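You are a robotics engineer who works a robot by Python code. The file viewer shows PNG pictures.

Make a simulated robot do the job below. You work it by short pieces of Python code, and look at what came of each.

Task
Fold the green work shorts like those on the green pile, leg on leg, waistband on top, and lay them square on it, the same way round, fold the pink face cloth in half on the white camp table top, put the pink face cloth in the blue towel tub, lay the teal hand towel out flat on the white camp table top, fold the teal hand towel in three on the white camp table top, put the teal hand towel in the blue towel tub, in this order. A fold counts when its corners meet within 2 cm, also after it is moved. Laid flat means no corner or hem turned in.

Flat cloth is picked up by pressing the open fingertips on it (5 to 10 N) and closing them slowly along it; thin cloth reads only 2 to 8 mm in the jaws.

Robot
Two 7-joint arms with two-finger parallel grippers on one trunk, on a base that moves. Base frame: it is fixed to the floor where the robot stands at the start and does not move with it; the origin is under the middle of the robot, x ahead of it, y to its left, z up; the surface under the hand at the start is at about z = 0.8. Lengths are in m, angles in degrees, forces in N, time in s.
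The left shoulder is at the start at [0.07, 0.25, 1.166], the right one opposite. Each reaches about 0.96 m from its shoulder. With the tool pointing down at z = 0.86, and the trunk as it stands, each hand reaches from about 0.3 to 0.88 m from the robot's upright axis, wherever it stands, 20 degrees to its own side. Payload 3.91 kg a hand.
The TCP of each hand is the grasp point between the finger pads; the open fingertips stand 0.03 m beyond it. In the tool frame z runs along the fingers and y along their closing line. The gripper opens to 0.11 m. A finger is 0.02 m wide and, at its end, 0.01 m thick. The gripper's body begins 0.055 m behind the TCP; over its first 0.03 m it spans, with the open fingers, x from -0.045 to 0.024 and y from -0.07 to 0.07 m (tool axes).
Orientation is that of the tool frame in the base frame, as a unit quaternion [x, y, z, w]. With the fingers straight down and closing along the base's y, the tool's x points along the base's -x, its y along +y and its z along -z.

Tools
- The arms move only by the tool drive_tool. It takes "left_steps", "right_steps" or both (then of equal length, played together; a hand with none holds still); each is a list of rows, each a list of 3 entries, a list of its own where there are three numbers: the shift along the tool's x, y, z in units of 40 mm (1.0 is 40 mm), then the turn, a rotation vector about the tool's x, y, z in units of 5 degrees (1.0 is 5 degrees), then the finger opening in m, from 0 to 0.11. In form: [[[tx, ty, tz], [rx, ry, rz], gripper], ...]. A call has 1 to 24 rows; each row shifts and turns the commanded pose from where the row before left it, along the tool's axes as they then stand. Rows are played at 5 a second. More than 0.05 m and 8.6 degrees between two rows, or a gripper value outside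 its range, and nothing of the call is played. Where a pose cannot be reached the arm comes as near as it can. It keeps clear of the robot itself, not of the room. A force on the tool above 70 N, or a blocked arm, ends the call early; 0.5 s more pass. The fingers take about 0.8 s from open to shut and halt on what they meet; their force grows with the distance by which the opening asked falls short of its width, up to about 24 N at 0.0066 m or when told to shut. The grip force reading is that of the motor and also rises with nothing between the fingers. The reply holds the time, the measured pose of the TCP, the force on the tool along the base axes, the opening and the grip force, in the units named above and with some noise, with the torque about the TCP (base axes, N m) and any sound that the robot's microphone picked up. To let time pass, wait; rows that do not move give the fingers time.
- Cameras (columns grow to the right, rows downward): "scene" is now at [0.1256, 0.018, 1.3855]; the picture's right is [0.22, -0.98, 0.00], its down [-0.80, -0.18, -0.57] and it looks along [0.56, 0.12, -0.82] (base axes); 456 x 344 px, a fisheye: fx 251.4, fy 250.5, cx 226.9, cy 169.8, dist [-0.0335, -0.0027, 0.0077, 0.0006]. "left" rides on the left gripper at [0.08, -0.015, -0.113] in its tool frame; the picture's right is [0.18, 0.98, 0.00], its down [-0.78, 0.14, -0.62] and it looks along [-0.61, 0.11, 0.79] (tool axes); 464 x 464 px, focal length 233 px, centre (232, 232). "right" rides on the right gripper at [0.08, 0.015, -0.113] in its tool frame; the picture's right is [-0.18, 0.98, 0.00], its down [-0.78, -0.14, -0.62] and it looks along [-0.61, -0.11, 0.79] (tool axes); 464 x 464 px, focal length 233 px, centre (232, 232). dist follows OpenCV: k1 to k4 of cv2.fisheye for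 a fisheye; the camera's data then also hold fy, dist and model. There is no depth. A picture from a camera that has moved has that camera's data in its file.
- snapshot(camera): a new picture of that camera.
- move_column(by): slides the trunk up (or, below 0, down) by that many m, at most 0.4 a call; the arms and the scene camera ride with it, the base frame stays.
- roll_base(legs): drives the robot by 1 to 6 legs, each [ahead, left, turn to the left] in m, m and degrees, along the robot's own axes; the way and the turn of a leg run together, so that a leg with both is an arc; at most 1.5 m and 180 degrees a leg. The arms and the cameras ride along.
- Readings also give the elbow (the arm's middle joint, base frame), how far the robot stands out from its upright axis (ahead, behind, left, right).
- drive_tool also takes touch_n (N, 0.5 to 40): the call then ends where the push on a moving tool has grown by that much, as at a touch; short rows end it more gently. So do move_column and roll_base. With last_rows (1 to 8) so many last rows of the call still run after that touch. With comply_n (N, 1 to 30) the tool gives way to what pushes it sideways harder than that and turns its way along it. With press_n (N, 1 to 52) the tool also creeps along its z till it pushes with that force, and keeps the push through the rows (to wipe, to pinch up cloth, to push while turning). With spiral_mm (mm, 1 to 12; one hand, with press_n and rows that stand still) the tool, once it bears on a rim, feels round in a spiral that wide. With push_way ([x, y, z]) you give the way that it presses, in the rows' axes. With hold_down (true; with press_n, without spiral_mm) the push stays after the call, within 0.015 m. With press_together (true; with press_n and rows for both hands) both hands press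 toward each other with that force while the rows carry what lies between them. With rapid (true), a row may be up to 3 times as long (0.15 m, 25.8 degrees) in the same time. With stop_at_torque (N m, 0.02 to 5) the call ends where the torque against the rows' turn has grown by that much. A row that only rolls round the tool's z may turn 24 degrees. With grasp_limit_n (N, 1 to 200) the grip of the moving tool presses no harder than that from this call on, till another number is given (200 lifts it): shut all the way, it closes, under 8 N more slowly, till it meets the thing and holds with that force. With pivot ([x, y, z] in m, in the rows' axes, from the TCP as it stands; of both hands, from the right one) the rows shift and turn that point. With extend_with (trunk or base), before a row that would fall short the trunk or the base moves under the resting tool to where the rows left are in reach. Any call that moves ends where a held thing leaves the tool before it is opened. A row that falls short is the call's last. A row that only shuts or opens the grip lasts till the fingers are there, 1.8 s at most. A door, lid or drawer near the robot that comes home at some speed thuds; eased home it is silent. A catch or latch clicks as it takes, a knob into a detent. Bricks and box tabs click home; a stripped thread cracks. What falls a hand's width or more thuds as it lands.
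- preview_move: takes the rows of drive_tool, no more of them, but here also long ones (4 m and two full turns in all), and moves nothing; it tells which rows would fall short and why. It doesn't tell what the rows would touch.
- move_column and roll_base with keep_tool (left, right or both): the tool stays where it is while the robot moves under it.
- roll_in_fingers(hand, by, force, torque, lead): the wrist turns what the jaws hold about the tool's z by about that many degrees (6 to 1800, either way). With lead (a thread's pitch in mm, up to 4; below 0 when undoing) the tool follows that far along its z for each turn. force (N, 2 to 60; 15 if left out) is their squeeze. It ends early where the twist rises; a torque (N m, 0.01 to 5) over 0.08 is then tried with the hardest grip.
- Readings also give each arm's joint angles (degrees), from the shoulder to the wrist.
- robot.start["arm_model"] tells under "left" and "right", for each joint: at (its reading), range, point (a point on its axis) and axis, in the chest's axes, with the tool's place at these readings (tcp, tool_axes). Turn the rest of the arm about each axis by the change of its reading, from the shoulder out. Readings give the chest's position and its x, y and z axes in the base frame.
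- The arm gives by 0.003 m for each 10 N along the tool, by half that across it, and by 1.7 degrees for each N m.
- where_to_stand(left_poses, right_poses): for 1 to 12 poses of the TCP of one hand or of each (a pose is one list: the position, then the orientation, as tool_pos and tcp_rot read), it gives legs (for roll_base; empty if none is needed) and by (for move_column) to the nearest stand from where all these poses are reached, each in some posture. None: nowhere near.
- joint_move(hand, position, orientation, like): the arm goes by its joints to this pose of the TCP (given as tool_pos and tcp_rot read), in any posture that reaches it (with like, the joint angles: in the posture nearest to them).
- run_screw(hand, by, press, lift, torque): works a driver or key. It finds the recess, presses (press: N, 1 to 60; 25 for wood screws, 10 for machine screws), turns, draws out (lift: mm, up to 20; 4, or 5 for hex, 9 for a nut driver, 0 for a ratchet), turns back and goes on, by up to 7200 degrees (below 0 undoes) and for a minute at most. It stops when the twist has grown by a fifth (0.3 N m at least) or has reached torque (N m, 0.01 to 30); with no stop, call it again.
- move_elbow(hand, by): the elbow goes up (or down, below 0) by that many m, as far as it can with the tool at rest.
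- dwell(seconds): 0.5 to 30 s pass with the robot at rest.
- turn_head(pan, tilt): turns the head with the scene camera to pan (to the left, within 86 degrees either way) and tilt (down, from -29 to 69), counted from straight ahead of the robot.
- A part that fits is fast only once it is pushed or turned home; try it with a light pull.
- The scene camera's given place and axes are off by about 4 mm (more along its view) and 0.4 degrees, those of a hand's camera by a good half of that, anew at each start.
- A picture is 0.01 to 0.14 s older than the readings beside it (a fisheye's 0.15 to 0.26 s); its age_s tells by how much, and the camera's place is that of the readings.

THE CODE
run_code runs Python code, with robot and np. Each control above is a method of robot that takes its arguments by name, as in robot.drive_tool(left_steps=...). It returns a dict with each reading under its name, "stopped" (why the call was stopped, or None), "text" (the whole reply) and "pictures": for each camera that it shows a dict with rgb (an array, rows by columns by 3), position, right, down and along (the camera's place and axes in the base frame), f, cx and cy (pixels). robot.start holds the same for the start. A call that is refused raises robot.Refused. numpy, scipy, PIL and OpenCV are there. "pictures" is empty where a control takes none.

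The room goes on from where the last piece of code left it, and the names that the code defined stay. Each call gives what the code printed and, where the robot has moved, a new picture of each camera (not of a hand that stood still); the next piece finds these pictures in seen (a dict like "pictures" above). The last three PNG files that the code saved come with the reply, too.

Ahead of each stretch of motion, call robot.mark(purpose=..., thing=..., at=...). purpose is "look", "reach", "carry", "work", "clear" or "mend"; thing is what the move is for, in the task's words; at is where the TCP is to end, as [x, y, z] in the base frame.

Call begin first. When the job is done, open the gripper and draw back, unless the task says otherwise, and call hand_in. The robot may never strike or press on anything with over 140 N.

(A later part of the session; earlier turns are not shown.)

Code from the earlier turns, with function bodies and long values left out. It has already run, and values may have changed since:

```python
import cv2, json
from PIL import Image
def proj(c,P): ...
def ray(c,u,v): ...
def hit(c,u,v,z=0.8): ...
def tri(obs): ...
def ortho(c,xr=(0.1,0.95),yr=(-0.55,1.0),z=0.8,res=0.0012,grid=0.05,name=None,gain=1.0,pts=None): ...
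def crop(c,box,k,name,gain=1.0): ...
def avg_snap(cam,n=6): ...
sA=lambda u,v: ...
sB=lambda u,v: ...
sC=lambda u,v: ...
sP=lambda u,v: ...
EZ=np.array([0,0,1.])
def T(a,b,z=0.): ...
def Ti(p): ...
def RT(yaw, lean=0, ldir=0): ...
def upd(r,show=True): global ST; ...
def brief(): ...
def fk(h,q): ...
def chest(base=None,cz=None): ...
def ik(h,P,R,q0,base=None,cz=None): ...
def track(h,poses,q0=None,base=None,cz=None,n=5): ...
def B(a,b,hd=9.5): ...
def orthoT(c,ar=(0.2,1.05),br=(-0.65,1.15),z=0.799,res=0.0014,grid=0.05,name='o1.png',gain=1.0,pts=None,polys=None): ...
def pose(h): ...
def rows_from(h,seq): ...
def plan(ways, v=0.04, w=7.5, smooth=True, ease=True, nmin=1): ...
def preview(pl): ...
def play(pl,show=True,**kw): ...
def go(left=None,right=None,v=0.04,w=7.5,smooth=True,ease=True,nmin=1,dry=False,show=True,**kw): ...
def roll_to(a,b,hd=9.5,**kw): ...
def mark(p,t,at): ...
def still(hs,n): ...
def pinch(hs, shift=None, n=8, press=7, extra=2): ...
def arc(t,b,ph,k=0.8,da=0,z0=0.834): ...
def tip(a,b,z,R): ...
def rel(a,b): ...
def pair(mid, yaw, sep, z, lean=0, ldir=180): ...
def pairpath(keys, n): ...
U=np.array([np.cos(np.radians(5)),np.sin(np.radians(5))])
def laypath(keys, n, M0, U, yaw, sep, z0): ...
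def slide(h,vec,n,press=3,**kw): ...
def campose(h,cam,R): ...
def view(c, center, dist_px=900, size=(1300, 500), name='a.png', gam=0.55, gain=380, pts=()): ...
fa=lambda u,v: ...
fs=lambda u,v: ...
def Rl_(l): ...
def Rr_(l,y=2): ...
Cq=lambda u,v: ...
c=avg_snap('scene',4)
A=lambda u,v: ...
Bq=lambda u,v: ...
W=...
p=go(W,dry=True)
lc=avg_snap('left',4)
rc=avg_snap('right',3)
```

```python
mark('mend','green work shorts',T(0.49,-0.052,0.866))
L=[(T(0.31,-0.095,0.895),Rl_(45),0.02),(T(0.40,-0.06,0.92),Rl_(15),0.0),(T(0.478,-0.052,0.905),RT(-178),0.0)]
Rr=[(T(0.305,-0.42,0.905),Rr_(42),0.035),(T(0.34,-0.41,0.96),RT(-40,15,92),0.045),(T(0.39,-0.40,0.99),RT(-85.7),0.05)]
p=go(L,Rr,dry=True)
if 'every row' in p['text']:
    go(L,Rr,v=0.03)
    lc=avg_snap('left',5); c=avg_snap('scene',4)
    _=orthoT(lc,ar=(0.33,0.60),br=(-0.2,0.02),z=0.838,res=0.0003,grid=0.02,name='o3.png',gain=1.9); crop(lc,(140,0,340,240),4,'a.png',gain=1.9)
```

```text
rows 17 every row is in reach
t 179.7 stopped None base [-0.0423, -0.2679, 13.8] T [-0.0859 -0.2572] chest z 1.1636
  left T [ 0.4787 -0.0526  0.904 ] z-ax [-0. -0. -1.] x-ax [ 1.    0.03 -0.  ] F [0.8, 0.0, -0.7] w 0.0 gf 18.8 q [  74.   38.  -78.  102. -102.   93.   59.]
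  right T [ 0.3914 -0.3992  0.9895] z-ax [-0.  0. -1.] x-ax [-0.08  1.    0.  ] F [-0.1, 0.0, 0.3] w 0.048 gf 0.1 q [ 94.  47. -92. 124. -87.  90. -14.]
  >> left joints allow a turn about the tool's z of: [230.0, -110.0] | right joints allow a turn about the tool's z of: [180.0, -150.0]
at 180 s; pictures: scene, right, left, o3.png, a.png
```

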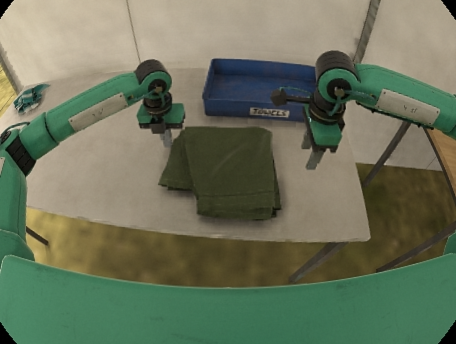

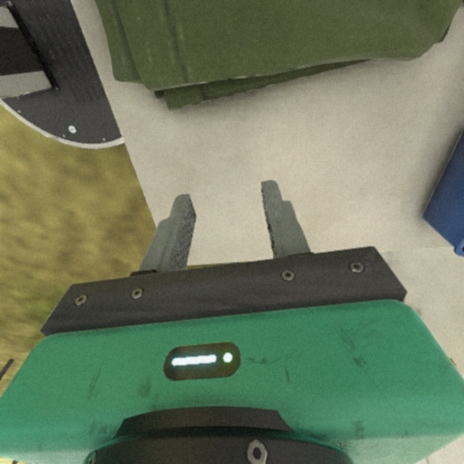

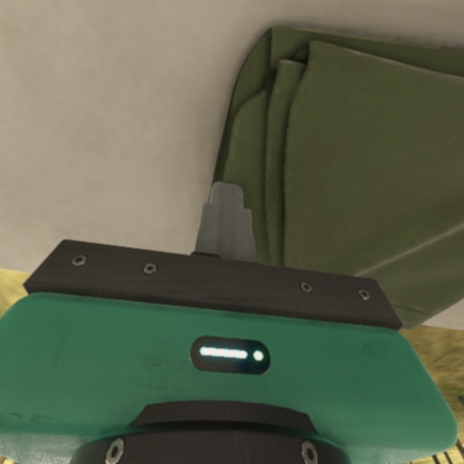

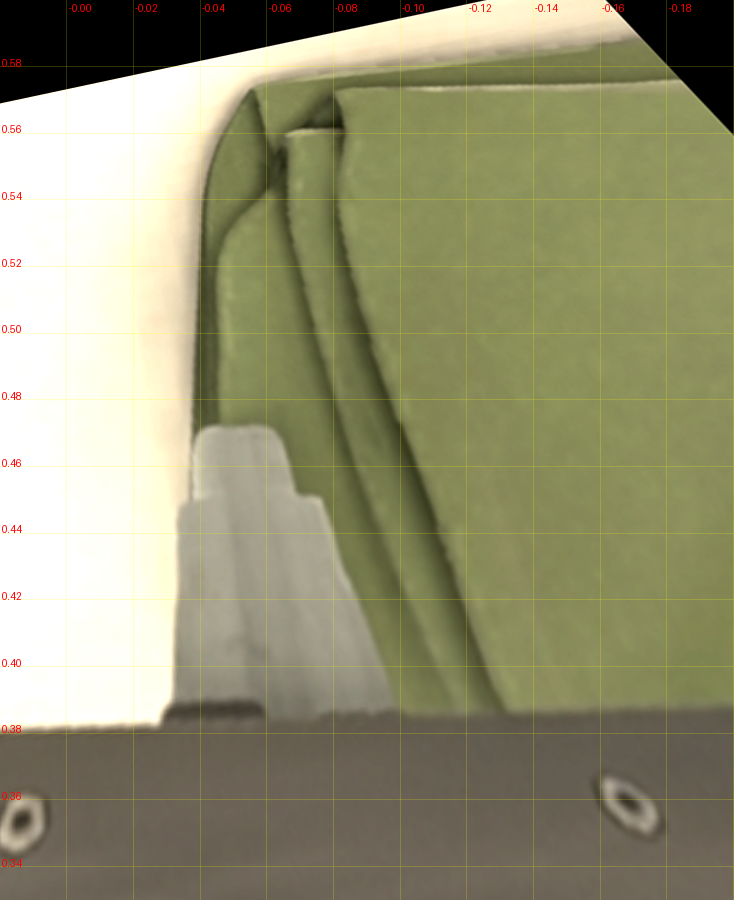

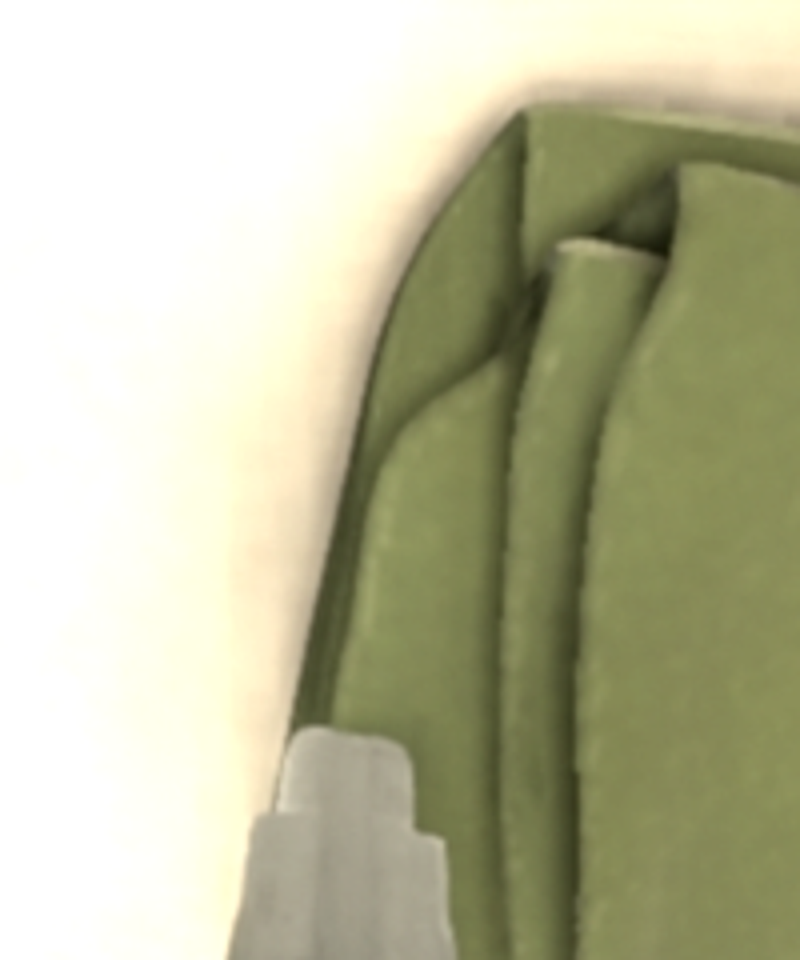

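```python
brief()
```

```text
t 179.7 stopped None base [-0.0423, -0.2679, 13.8] T [-0.0859 -0.2572] chest z 1.1636
  left T [ 0.4787 -0.0526  0.904 ] z-ax [-0. -0. -1.] x-ax [ 1.    0.03 -0.  ] F [0.8, 0.0, -0.7] w 0.0 gf 18.8 q [  74.   38.  -78.  102. -102.   93.   59.]
  right T [ 0.3914 -0.3992  0.9895] z-ax [-0.  0. -1.] x-ax [-0.08  1.    0.  ] F [-0.1, 0.0, 0.3] w 0.048 gf 0.1 q [ 94.  47. -92. 124. -87.  90. -14.]
  >> left joints allow a turn about the tool's z of: [230.0, -110.0] | right joints allow a turn about the tool's z of: [180.0, -150.0]
at 180 s; pictures: none, as the robot has not moved
```

```python
cs=avg_snap('scene',4); cl=avg_snap('left',4); cr=avg_snap('right',4)
def sv(c,name,k=2,g=1.0):
    im=np.clip(np.asarray(c['rgb'],float)*g,0,255).astype(np.uint8); Image.fromarray(im).resize((im.shape[1]*k,im.shape[0]*k),Image.BICUBIC).save(name)
sv(cs,'s.png',2,1.2); sv(cl,'l.png',2,1.6); sv(cr,'r.png',2,1.6)
```

```text
at 180 s; pictures: s.png, l.png, r.png
```

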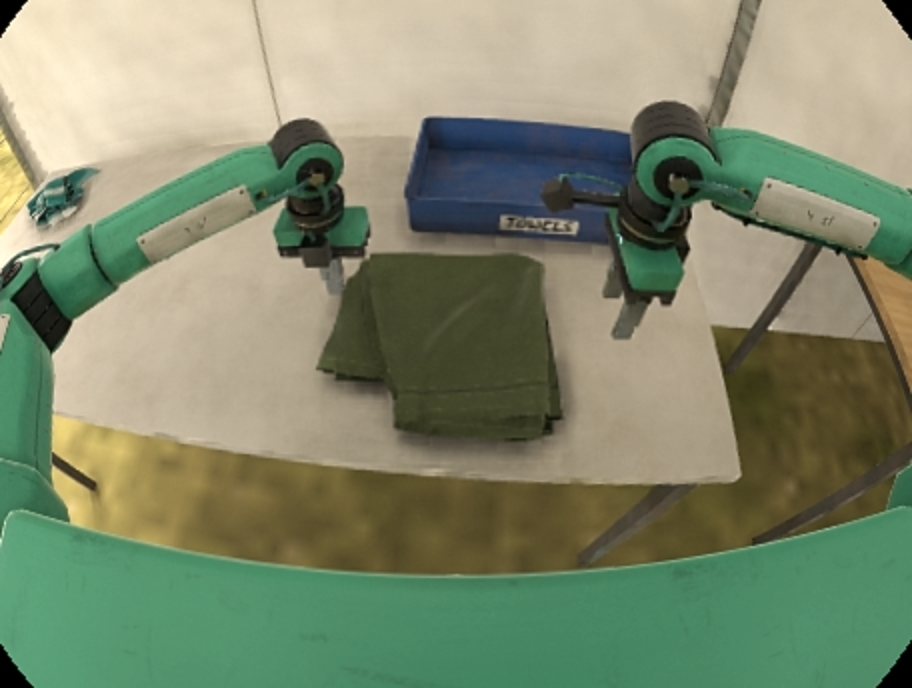

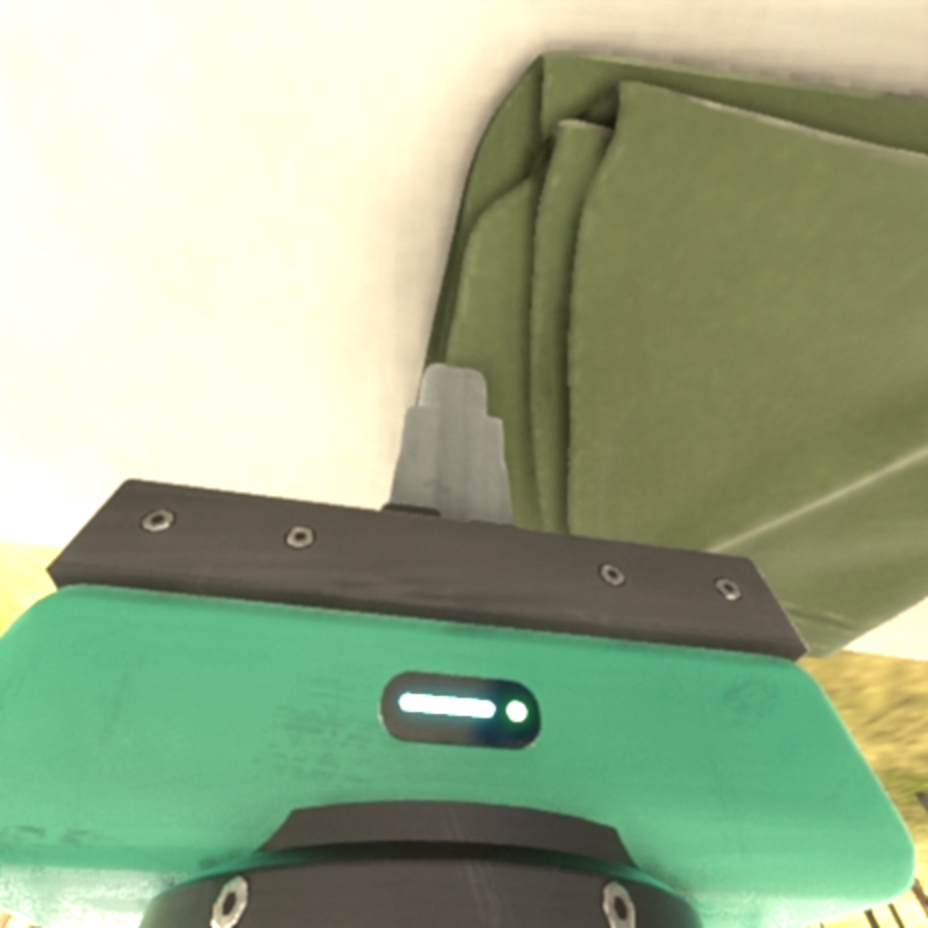

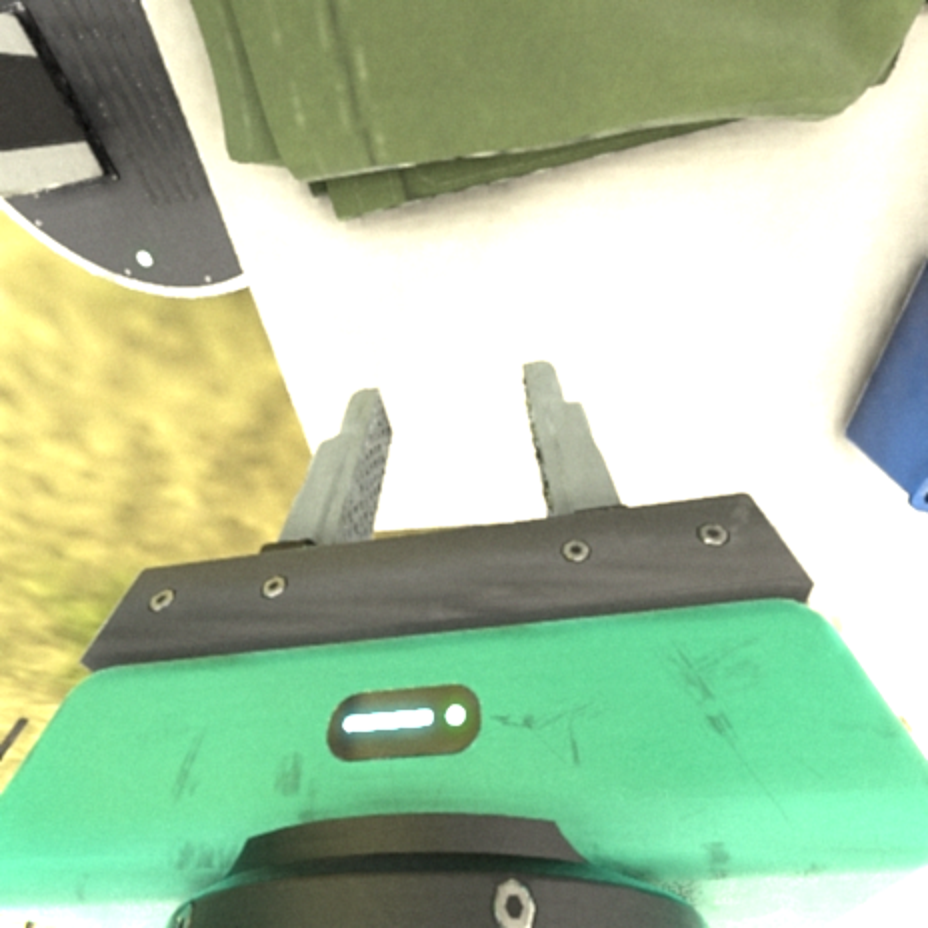

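```python
P,R=pose('left')
mark('mend','green work shorts',T(0.485,-0.050,0.866))
go(left=[(T(0.478,-0.050,0.874),R,0.0)],v=0.02,show=False)
r=upd(robot.drive_tool(**still(['left'],4),press_n=8))
```

```text
t 181.6 stopped None base [-0.0423, -0.2679, 13.8] T [-0.0859 -0.2572] chest z 1.1638
  left T [ 0.4778 -0.0504  0.8652] z-ax [ 0. -0. -1.] x-ax [1.   0.03 0.  ] F [0.9, 0.3, 8.0] w 0.0 gf 18.9 q [  70.   38.  -80.  101. -106.   90.   58.]
  right T [ 0.3909 -0.3994  0.9897] z-ax [-0.  0. -1.] x-ax [-0.08  1.    0.  ] F [-0.2, 0.2, 0.2] w 0.048 gf 0.0 q [ 94.  47. -92. 124. -87.  90. -14.]
  >> left joints allow a turn about the tool's z of: [230.0, -120.0]
at 182 s; pictures: scene, left
```

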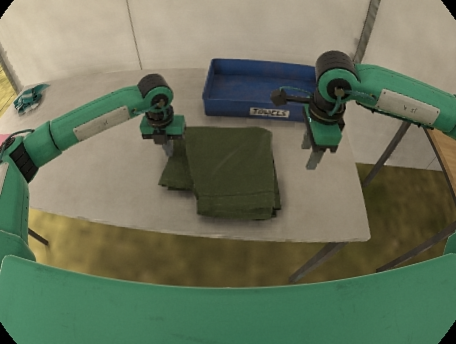

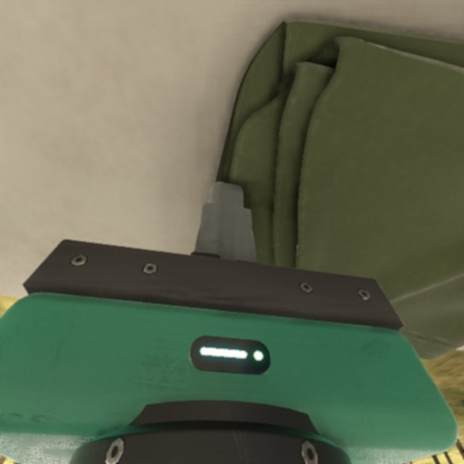

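```python
c0=avg_snap('scene',4)
r=slide('left',T(U[0],U[1])*0.007,2,8)
P,R=pose('left')
mark('clear','green work shorts',P+EZ*0.11)
go(left=[(P+EZ*0.11,R,0.0)],v=0.04)
c1=avg_snap('scene',4); cl=avg_snap('left',4)
def crop2(cs_,box,k,name,g=1.8):
    ims=[np.array(Image.fromarray(np.clip(np.asarray(c['rgb'],float)[box[1]:box[3],box[0]:box[2]]*g,0,255).astype(np.uint8)).resize(((box[2]-box[0])*k,(box[3]-box[1])*k),Image.BICUBIC)) for c in cs_]
    Image.fromarray(np.hstack(ims)).save(name)
crop2([c0,c1],(150,115,290,230),5,'a.png',2.2); sv(cl,'l.png',2,1.6)
```

```text
t 182.4 stopped None base [-0.0424, -0.2679, 13.8] T [-0.086  -0.2572] chest z 1.1636
  left T [ 0.483  -0.05    0.8653] z-ax [-0. -0. -1.] x-ax [ 1.    0.03 -0.  ] F [-4.2, -0.9, 7.9] w 0.0 gf 19.1 q [  70.   38.  -80.   99. -105.   90.   57.]
  right T [ 0.3907 -0.3994  0.9895] z-ax [-0.  0. -1.] x-ax [-0.08  1.    0.  ] F [-0.1, 0.1, 0.2] w 0.048 gf 0.1 q [ 94.  47. -92. 124. -87.  90. -14.]
  >> left joints allow a turn about the tool's z of: [230.0, -120.0]
t 183.6 stopped None base [-0.0422, -0.2679, 13.8] T [-0.0858 -0.2573] chest z 1.1638
  left T [ 0.4844 -0.0496  0.9722] z-ax [-0. -0. -1.] x-ax [ 1.    0.03 -0.  ] F [0.9, -0.4, -0.4] w 0.0 gf 18.3 q [ 78.  38. -75. 102. -97.  99.  59.]
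  right T [ 0.3911 -0.3994  0.9894] z-ax [-0.  0. -1.] x-ax [-0.08  1.    0.  ] F [-0.2, 0.2, 0.3] w 0.048 gf 0.1 q [ 94.  47. -92. 124. -87.  90. -14.]
  >> left joints allow a turn about the tool's z of: [230.0, -110.0]
at 184 s; pictures: scene, left, a.png, l.png
```

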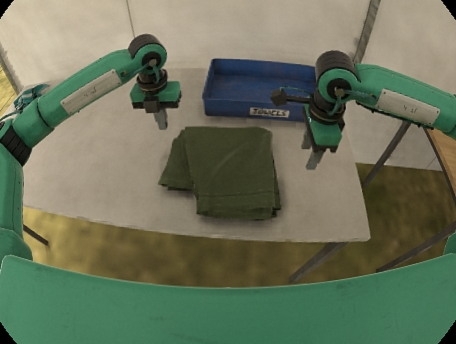

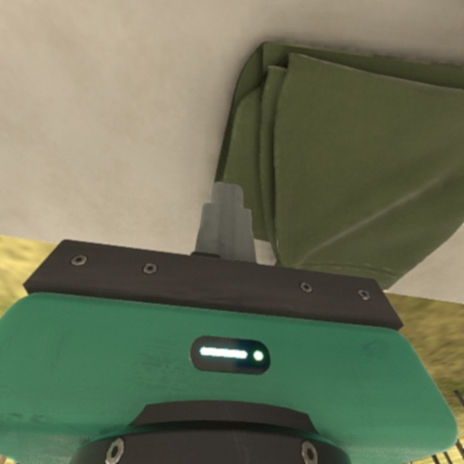

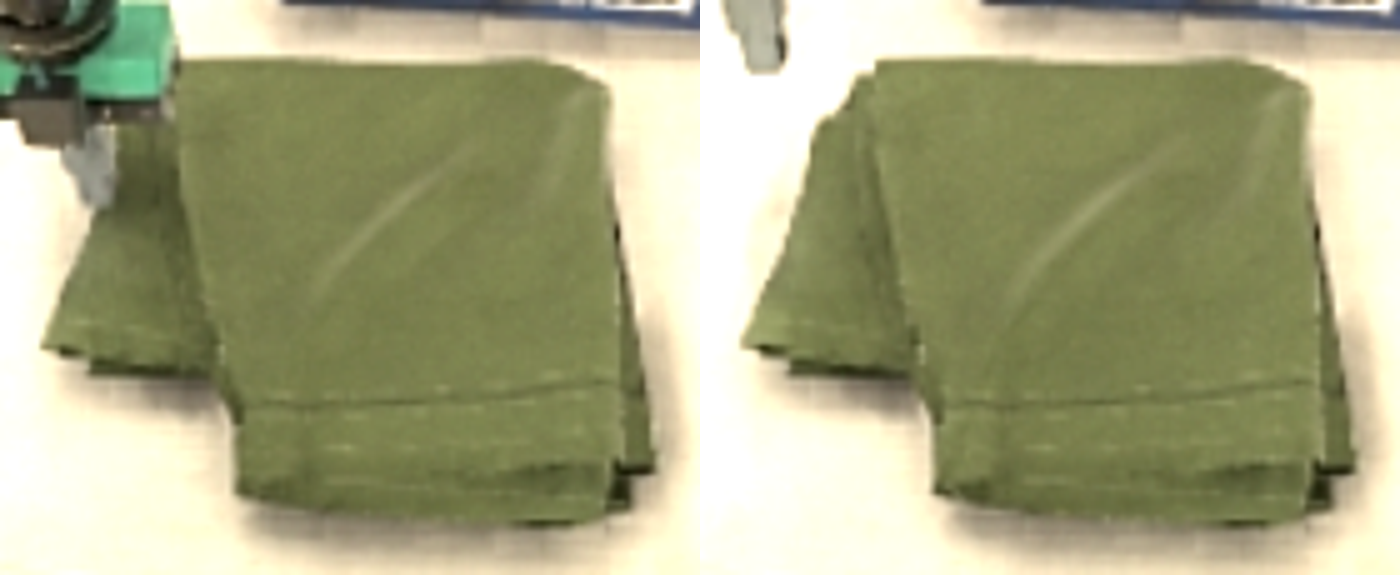

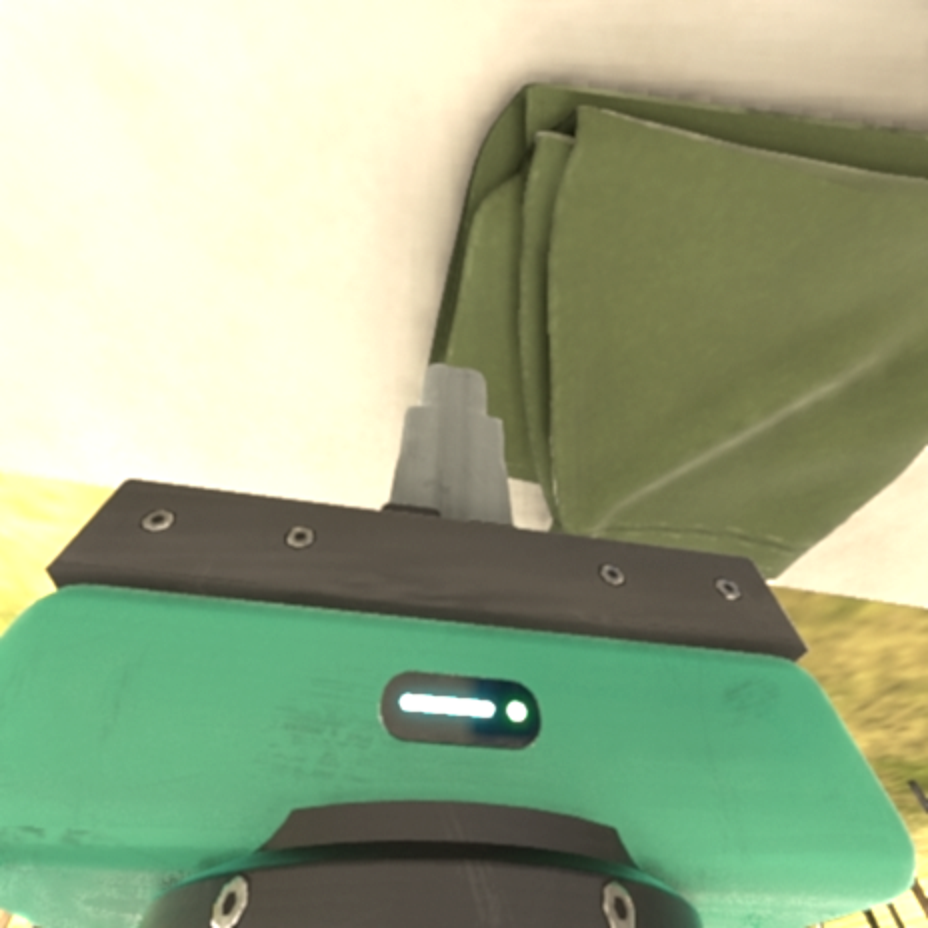

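```python
brief()
mark('reach','pink face cloth',T(0.43,0.82,0.97))
r=roll_to(-0.085,0.815,hd=6.0)
cs=avg_snap('scene',4); sv(cs,'s.png',2,1.2)
_=orthoT(cs,ar=(0.2,1.05),br=(0.45,1.15),z=0.801,res=0.0009,name='o1.png',gain=1.2)
```

```text
t 183.6 stopped None base [-0.0422, -0.2679, 13.8] T [-0.0858 -0.2573] chest z 1.1638
  left T [ 0.4844 -0.0496  0.9722] z-ax [-0. -0. -1.] x-ax [ 1.    0.03 -0.  ] F [0.9, -0.4, -0.4] w 0.0 gf 18.3 q [ 78.  38. -75. 102. -97.  99.  59.]
  right T [ 0.3911 -0.3994  0.9894] z-ax [-0.  0. -1.] x-ax [-0.08  1.    0.  ] F [-0.2, 0.2, 0.3] w 0.048 gf 0.1 q [ 94.  47. -92. 124. -87.  90. -14.]
  >> left joints allow a turn about the tool's z of: [230.0, -110.0]
t 189.3 stopped None base [-0.2126, 0.8083, 5.2] T [-0.0763  0.8323] chest z 1.1637
  left T [0.5218 0.9501 0.9717] z-ax [-0. -0. -1.] x-ax [ 0.99 -0.13 -0.  ] F [0.3, -0.3, -0.1] w 0.0 gf 18.4 q [ 79.  38. -75. 102. -97. 100.  60.]
  right T [0.3748 0.6198 0.9899] z-ax [-0. -0. -1.] x-ax [ 0.08  1.   -0.  ] F [-0.2, -0.2, 0.1] w 0.048 gf 0.1 q [ 94.  48. -92. 124. -87.  89. -14.]
at 189 s; pictures: scene, right, left, s.png, o1.png
```

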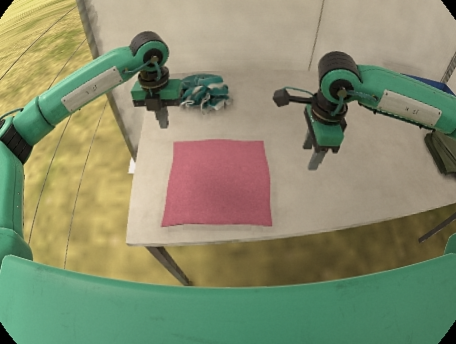

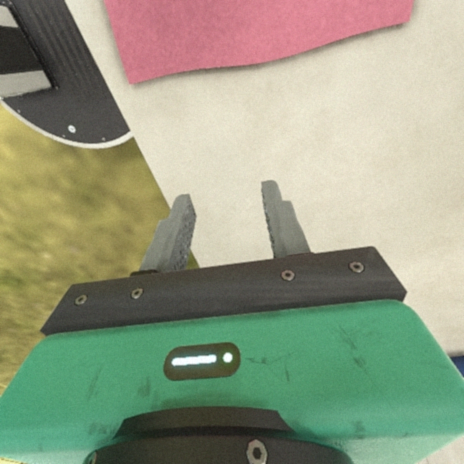

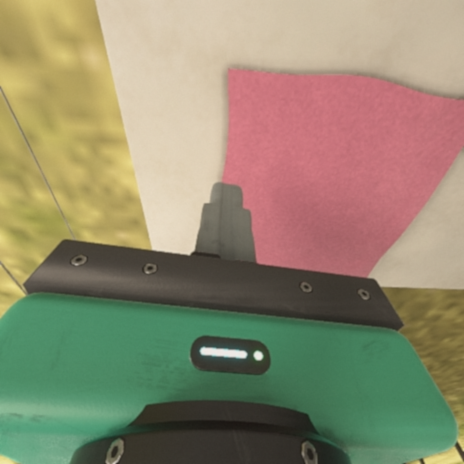

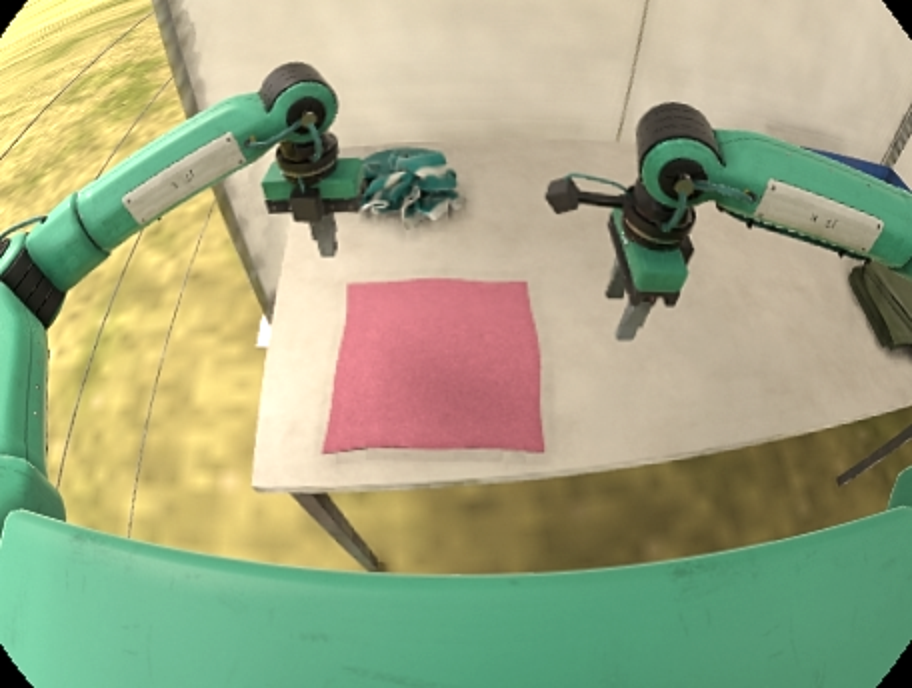

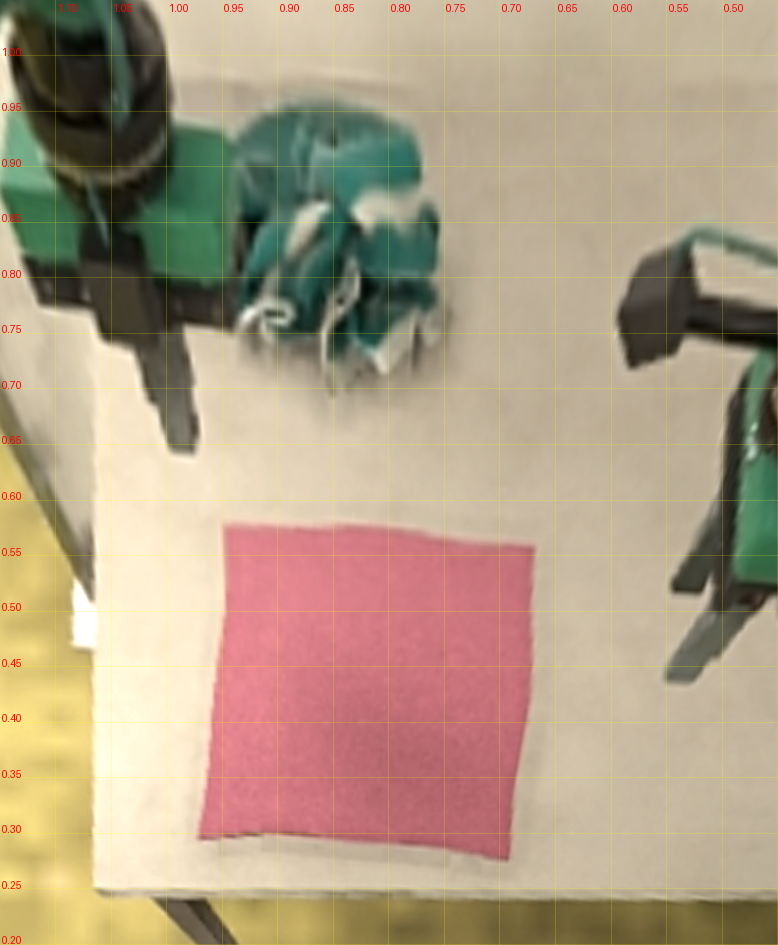

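```python
cl=avg_snap('left',4); cr=avg_snap('right',4)
def pinkmask(im):
    im=im.astype(float); return (im[...,0]-im[...,1])/(im[...,0]+im[...,1]+1)
def corners_of(c,ar,br,z,score=pinkmask,thr=0.16,res=0.0005,ang=-4.5):
    im,As,Bs=orthoT(c,ar,br,z,res,name=None); m=(score(im)>thr).astype(np.uint8)
    n,lab,st,_=cv2.connectedComponentsWithStats(m); k=1+np.argmax(st[1:,4]); ii,jj=np.nonzero(lab==k); Q=np.c_[As[ii],Bs[jj]]
    out=[]
    for d in (45,-45,-135,135):
        u=np.array([np.cos(np.radians(d+ang)),np.sin(np.radians(d+ang))]); out.append(Q[np.argmax(Q@u)])
    return np.array(out),Q
for nm,c in (('scene',cs),('left',cl),('right',cr)):
    for z in (0.802,):
        C,Q=corners_of(c,(0.22,0.65),(0.6,1.05),z); print(nm,z,np.round(C,4).tolist())
ims=[orthoT(c,(0.22,0.65),(0.6,1.05),0.802,0.001,name='t%d.png'%i,gain=1.2) for i,c in enumerate((cs,cl,cr))]
Image.fromarray(np.hstack([np.array(Image.open('t%d.png'%i)) for i in range(3)])).save('o1.png')
import os
for i in range(3): os.remove('t%d.png'%i)
```

```text
scene 0.802 [[0.5745, 0.9455], [0.5575, 0.6725], [0.2765, 0.6945], [0.2965, 0.9705]]
left 0.802 [[0.588, 0.9565], [0.5735, 0.704], [0.289, 0.696], [0.3145, 0.896]]
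right 0.802 [[0.5645, 0.6915], [0.563, 0.677], [0.2795, 0.7005], [0.2905, 0.7645]]
at 189 s; pictures: o1.png
```

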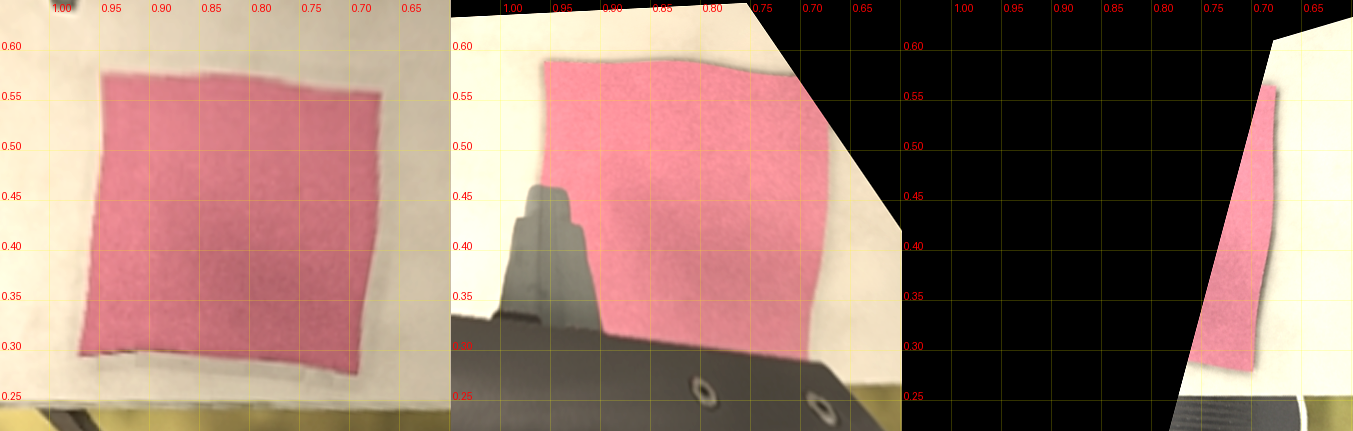

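```python
YP=-94.3
Rp=RT(YP)
PL=T(0.444,0.936,0.875); PR=T(0.424,0.704,0.875)
mark('reach','pink face cloth',(PL+PR)/2-EZ*0.045)
p=go(left=[(PL,Rp,0.045)],right=[(PR,Rp,0.045)],dry=True); print(p['text'][:300])
if 'every row' in p['text']:
    go(left=[(PL,Rp,0.045)],right=[(PR,Rp,0.045)])
    cl=avg_snap('left',4); cr=avg_snap('right',4); cs=avg_snap('scene',3)
    def tri_ortho(cams,ar,br,z,res,name='o1.png',gain=1.2,pts=None,polys=None,grid=0.05):
        ims=[]
        for c in cams:
            orthoT(c,ar,br,z,res,grid,name='/tmp/_t.png',gain=gain,pts=pts,polys=polys); ims.append(np.array(Image.open('/tmp/_t.png')))
        os.remove('/tmp/_t.png'); Image.fromarray(np.hstack(ims)).save(name)
    tri_ortho((cs,cl,cr),(0.22,0.65),(0.6,1.05),0.803,0.001,pts=[Ti(pose('left')[0]),Ti(pose('right')[0])])
    for nm,c in (('scene',cs),('left',cl),('right',cr)):
        C,Q=corners_of(c,(0.22,0.65),(0.6,1.05),0.803); print(nm,np.round(C,4).tolist())
```

```text
rows 14 every row is in reach
every row is in reach
t 193.5 stopped None base [-0.2126, 0.8083, 5.2] T [-0.0763  0.8323] chest z 1.1646
  left T [0.4437 0.935  0.8755] z-ax [-0.  0. -1.] x-ax [0.07 1.   0.  ] F [1.0, -0.2, -0.1] w 0.046 gf 0.0 q [  65.   38.  -75.  113. -109.   97.  162.]
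  right T [0.4233 0.7026 0.8755] z-ax [-0. -0. -1.] x-ax [ 0.07  1.   -0.  ] F [0.0, 0.1, 0.4] w 0.0449 gf 0.1 q [ 84.  32. -98. 110. -99.  81. -11.]
  >> left joints allow a turn about the tool's z of: [330.0, -10.0] | right joints allow a turn about the tool's z of: [180.0, -160.0]
scene [[0.5725, 0.9055], [0.5565, 0.688], [0.278, 0.6945], [0.297, 0.9725]]
left [[0.585, 0.9525], [0.585, 0.8235], [0.3015, 0.843], [0.3005, 0.974]]
right [[0.573, 0.7715], [0.563, 0.6765], [0.2785, 0.7005], [0.32, 0.8365]]
at 193 s; pictures: scene, right, left, o1.png
```

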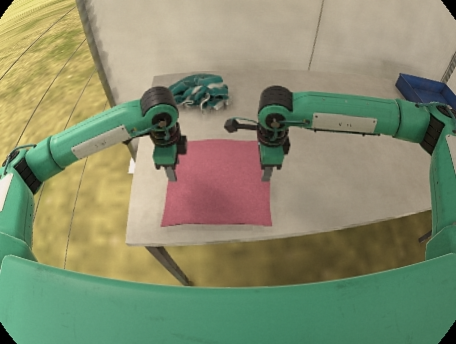

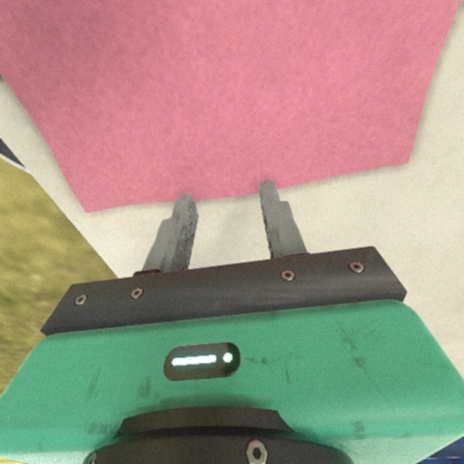

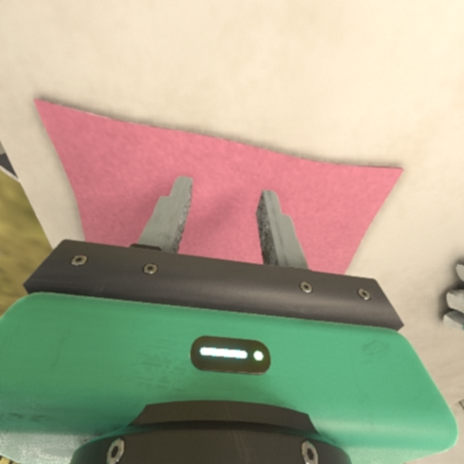

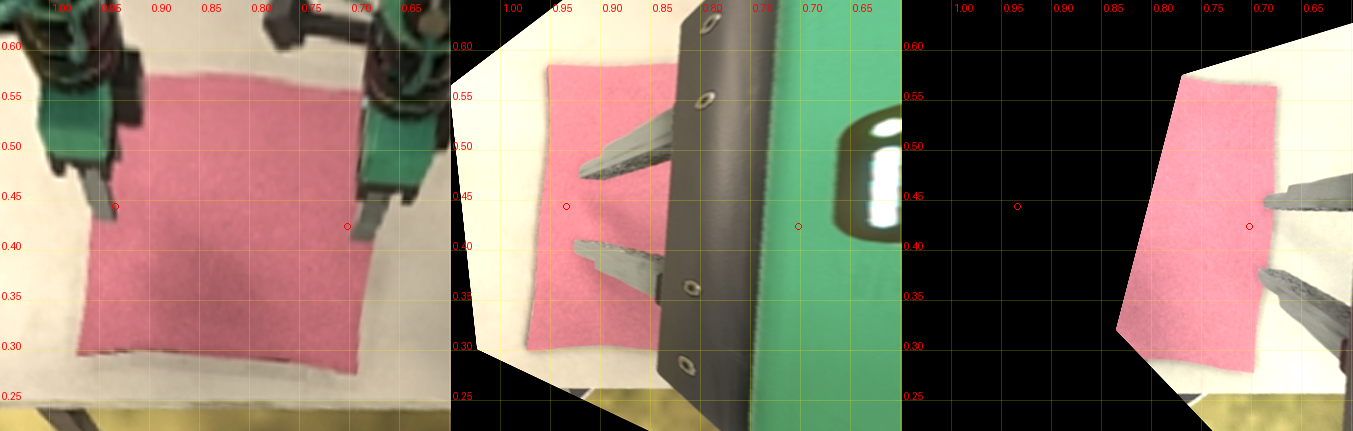

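```python
PL=T(0.4412,0.936,0.837); PR=T(0.4222,0.705,0.837)
go(left=[(PL,Rp,0.045)],right=[(PR,Rp,0.045)],v=0.02,show=False)
HS=['left','right']
r=upd(robot.drive_tool(**still(HS,5),press_n=7))
r=pinch(HS,n=7,press=7)
```

```text
t 195.5 stopped None base [-0.2126, 0.8083, 5.2] T [-0.0763  0.8323] chest z 1.1646
  left T [0.4411 0.9358 0.8345] z-ax [ 0.01 -0.   -1.  ] x-ax [ 0.08  1.   -0.  ] F [0.8, 0.2, 6.8] w 0.0445 gf 0.0 q [  61.   38.  -76.  112. -113.   93.  160.]
  right T [0.4219 0.7053 0.8353] z-ax [ 0. -0. -1.] x-ax [ 0.08  1.   -0.  ] F [0.2, 0.1, 6.6] w 0.0449 gf 0.0 q [  80.   31. -100.  109. -103.   78.  -10.]
  >> left joints allow a turn about the tool's z of: [340.0, -20.0] | right joints allow a turn about the tool's z of: [200.0, -160.0]
t 199.7 stopped None base [-0.2126, 0.8083, 5.2] T [-0.0763  0.8323] chest z 1.1646
  left T [0.442  0.9357 0.8345] z-ax [ 0.   -0.01 -1.  ] x-ax [ 0.08  1.   -0.01] F [1.8, -1.2, 7.3] w 0.0047 gf 23.8 q [  61.   38.  -76.  112. -113.   93.  160.]
  right T [0.4223 0.7063 0.8353] z-ax [ 0.01 -0.   -1.  ] x-ax [ 0.08  1.   -0.  ] F [0.7, 0.3, 5.8] w 0.0047 gf 23.9 q [  80.   31. -100.  109. -103.   78.  -10.]
  >> left joints allow a turn about the tool's z of: [340.0, -20.0] | right joints allow a turn about the tool's z of: [200.0, -160.0]
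at 200 s; pictures: scene, right, left
```

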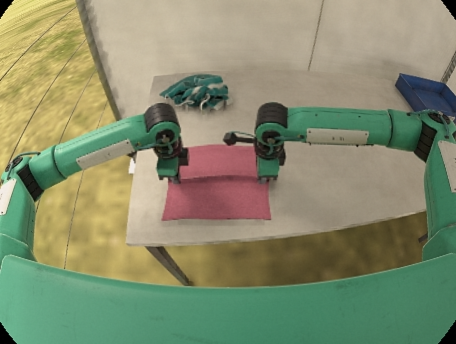

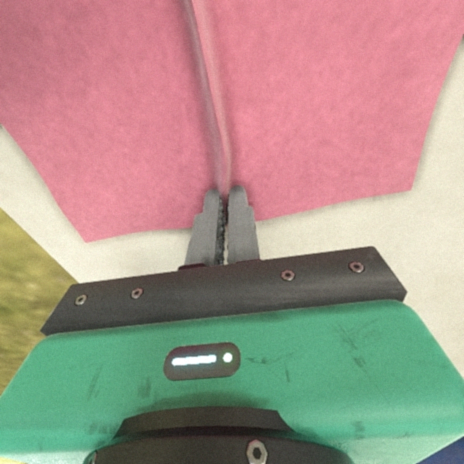

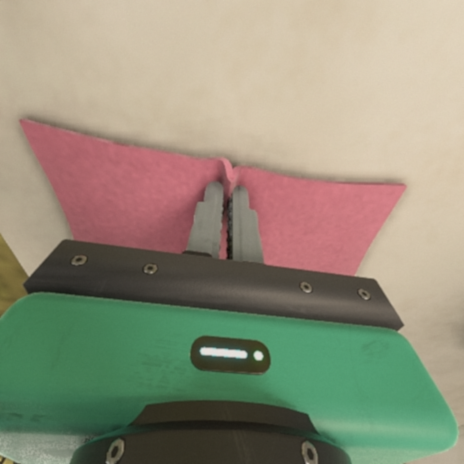

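```python
cl=avg_snap('left',3); cr=avg_snap('right',3); cs=avg_snap('scene',3)
tri_ortho((cs,cl,cr),(0.22,0.65),(0.6,1.05),0.803,0.001,pts=[Ti(pose('left')[0]),Ti(pose('right')[0])])
for nm,c in (('scene',cs),('left',cl),('right',cr)):
    C,Q=corners_of(c,(0.22,0.65),(0.6,1.05),0.803); print(nm,np.round(C,4).tolist())
```

```text
scene [[0.5465, 0.9105], [0.544, 0.6955], [0.294, 0.6955], [0.3125, 0.97]]
left [[0.5595, 0.954], [0.5605, 0.8625], [0.3195, 0.884], [0.3165, 0.973]]
right [[0.548, 0.775], [0.5425, 0.6795], [0.297, 0.698], [0.3485, 0.8285]]
at 200 s; pictures: o1.png
```

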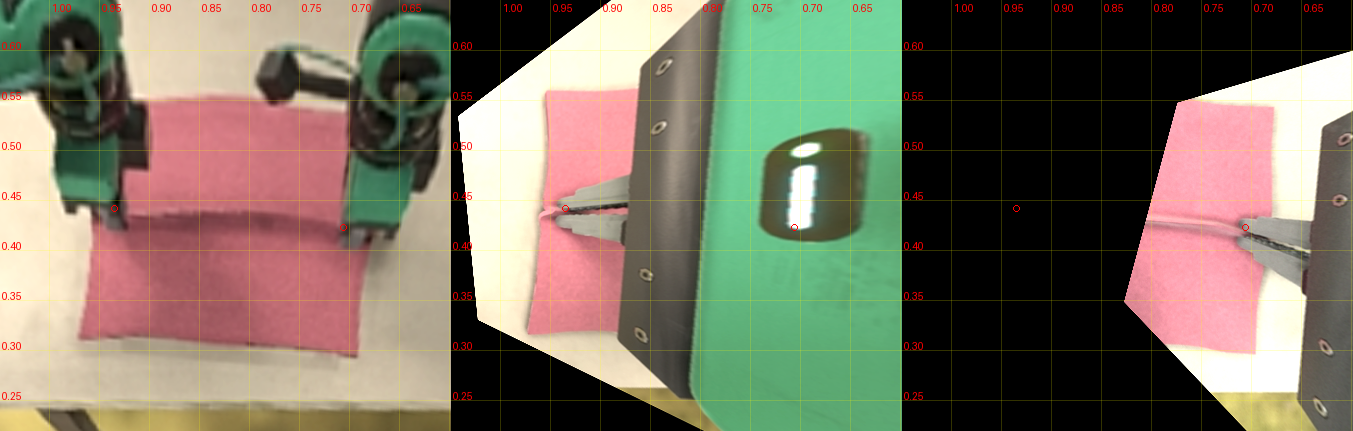

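```python
Mp=np.array([0.4319,0.8208]); YP=-94.7; SP=0.2310; Up=np.array([np.cos(np.radians(175.3)),np.sin(np.radians(175.3))])
k1=[[0,0,0,0],[1,-0.004,0.06,0],[2,-0.035,0.125,0],[3,-0.09,0.155,0]]
k2=[[0,-0.09,0.155,0],[1,-0.055,0.122,2],[2.4,0.0,0.085,7],[3.7,0.048,0.042,14],[4.5,0.075,0.016,19],[5.1,0.097,0.008,21]]
p1=laypath(k1,9,Mp,Up,YP,SP,0.8045); p2=laypath(k2,14,Mp,Up,YP,SP,0.8045)
print(preview({h:p1[h]+p2[h] for h in HS})['text'][:400])
mark('work','pink face cloth',(p2['left'][-1][0]+p2['right'][-1][0])/2)
r=play(p1)
cs=avg_snap('scene',3); crop2([cs],(130,70,320,240),5,'a.png',1.3)
```

```text
rows 23 every row is in reach
every row is in reach
t 202.0 stopped None base [-0.2126, 0.8083, 5.2] T [-0.0763  0.8323] chest z 1.1638
  left T [0.5308 0.9284 0.9866] z-ax [ 0.  0. -1.] x-ax [0.08 1.   0.  ] F [0.8, -2.2, -0.4] w 0.0047 gf 24.1 q [ 78.  33. -72.  99. -98. 103. 153.]
  right T [0.5126 0.697  0.9868] z-ax [-0.    0.01 -1.  ] x-ax [0.08 1.   0.01] F [-0.3, 1.6, 0.2] w 0.0047 gf 24.5 q [ 92.  29. -90.  96. -88.  90. -23.]
  >> left joints allow a turn about the tool's z of: [320.0, -20.0] | right joints allow a turn about the tool's z of: [190.0, -140.0]
at 203 s; pictures: scene, right, left, a.png
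```

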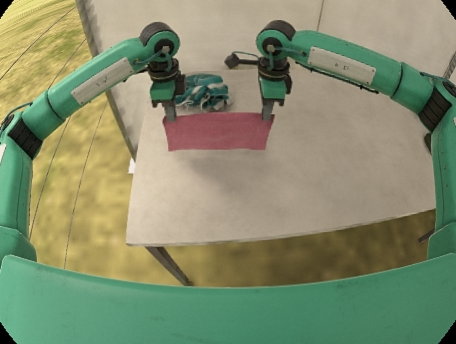

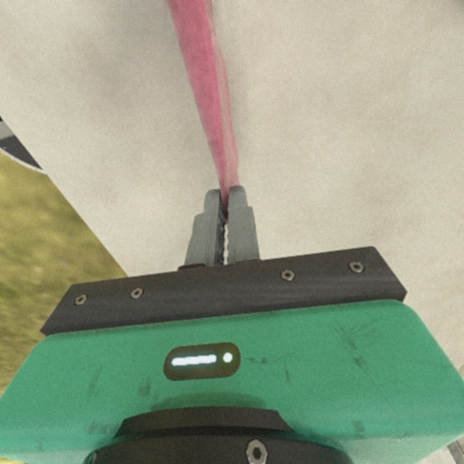

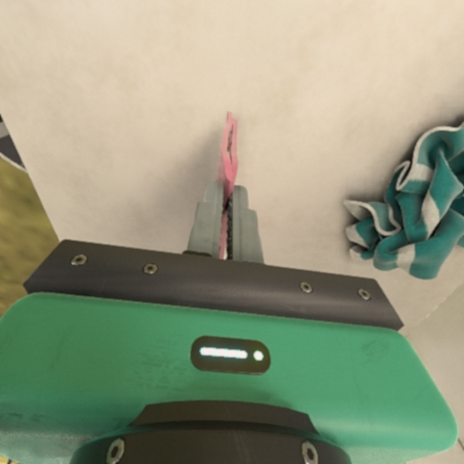

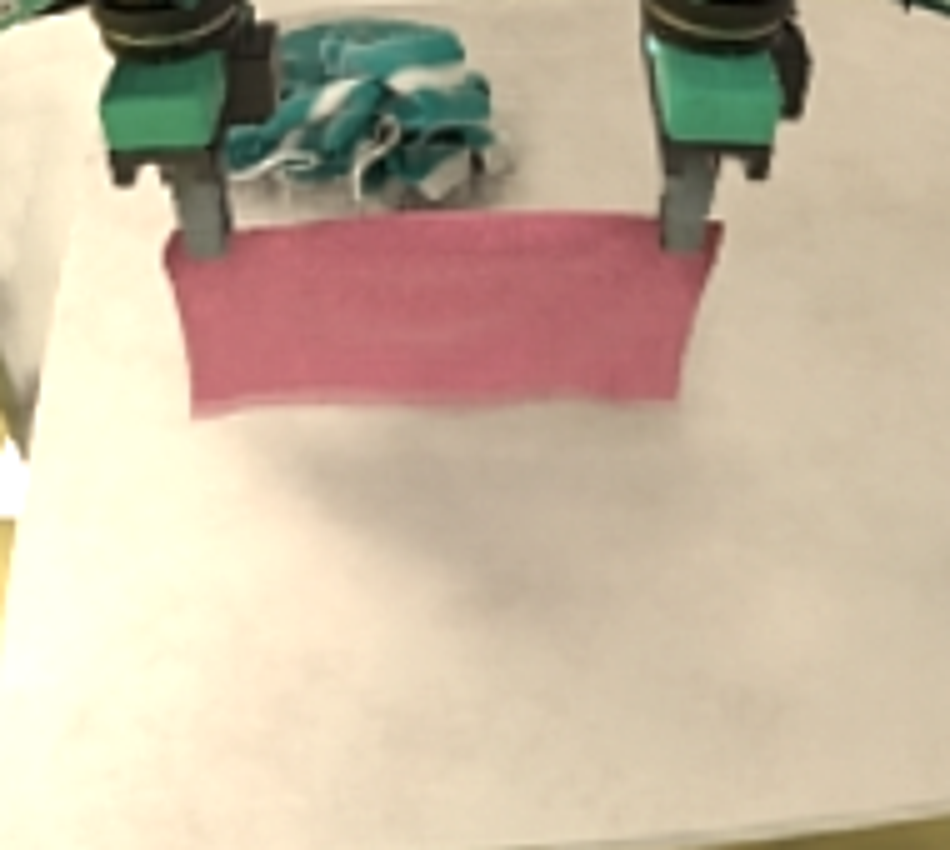

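```python
teal_views=[avg_snap('left',4)]
k3=[[0,0.097,0.008,21],[1,0.098,0.012,21],[2,0.103,0.018,20],[3,0.112,0.034,16],[4,0.112,0.06,8],[5,0.10,0.085,0]]
p3=laypath(k3,7,Mp,Up,YP,SP,0.8045); gs=[0.015,0.03,0.042,0.048,0.048,0.048,0.048]
for h in HS: p3[h]=[(w[0],w[1],g) for w,g in zip(p3[h],gs)]
r=play(p2,show=False)
mark('clear','pink face cloth',(p3['left'][-1][0]+p3['right'][-1][0])/2)
r=play(p3)
cl=avg_snap('left',3); cr=avg_snap('right',3); cs=avg_snap('scene',3)
tri_ortho((cs,cl,cr),(0.22,0.65),(0.6,1.05),0.806,0.001,pts=[Ti(pose('left')[0]),Ti(pose('right')[0])])
for nm,c in (('scene',cs),('left',cl),('right',cr)):
    C,Q=corners_of(c,(0.22,0.65),(0.6,1.05),0.806); print(nm,np.round(C,4).tolist())
sv(cl,'l.png',2,1.1); sv(cr,'r.png',2,1.1)
```

```text
t 210.9 stopped None base [-0.2126, 0.8083, 5.2] T [-0.0763  0.8323] chest z 1.164
  left T [0.3431 0.9438 0.9195] z-ax [-0.   -0.01 -1.  ] x-ax [ 0.09  1.   -0.01] F [0.5, -0.4, -1.1] w 0.0476 gf 0.1 q [  54.   38.  -61.  131. -108.  111.  172.]
  right T [0.3233 0.7135 0.9196] z-ax [ 0. -0. -1.] x-ax [ 0.08  1.   -0.  ] F [-0.2, 0.4, 0.2] w 0.048 gf 0.2 q [ 86.  34. -95. 128. -98.  86.   4.]
  >> left joints allow a turn about the tool's z of: [350.0, 0.0] | right joints allow a turn about the tool's z of: [170.0, -170.0]
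scene [[0.4575, 0.929], [0.4415, 0.691], [0.306, 0.6875], [0.3255, 0.9645]]
left [[0.4635, 0.9615], [0.4625, 0.806], [0.324, 0.803], [0.3245, 0.964]]
right [[0.4565, 0.791], [0.4475, 0.6875], [0.3035, 0.6885], [0.32, 0.827]]
at 211 s; pictures: scene, right, left, o1.png, l.png, r.png
```

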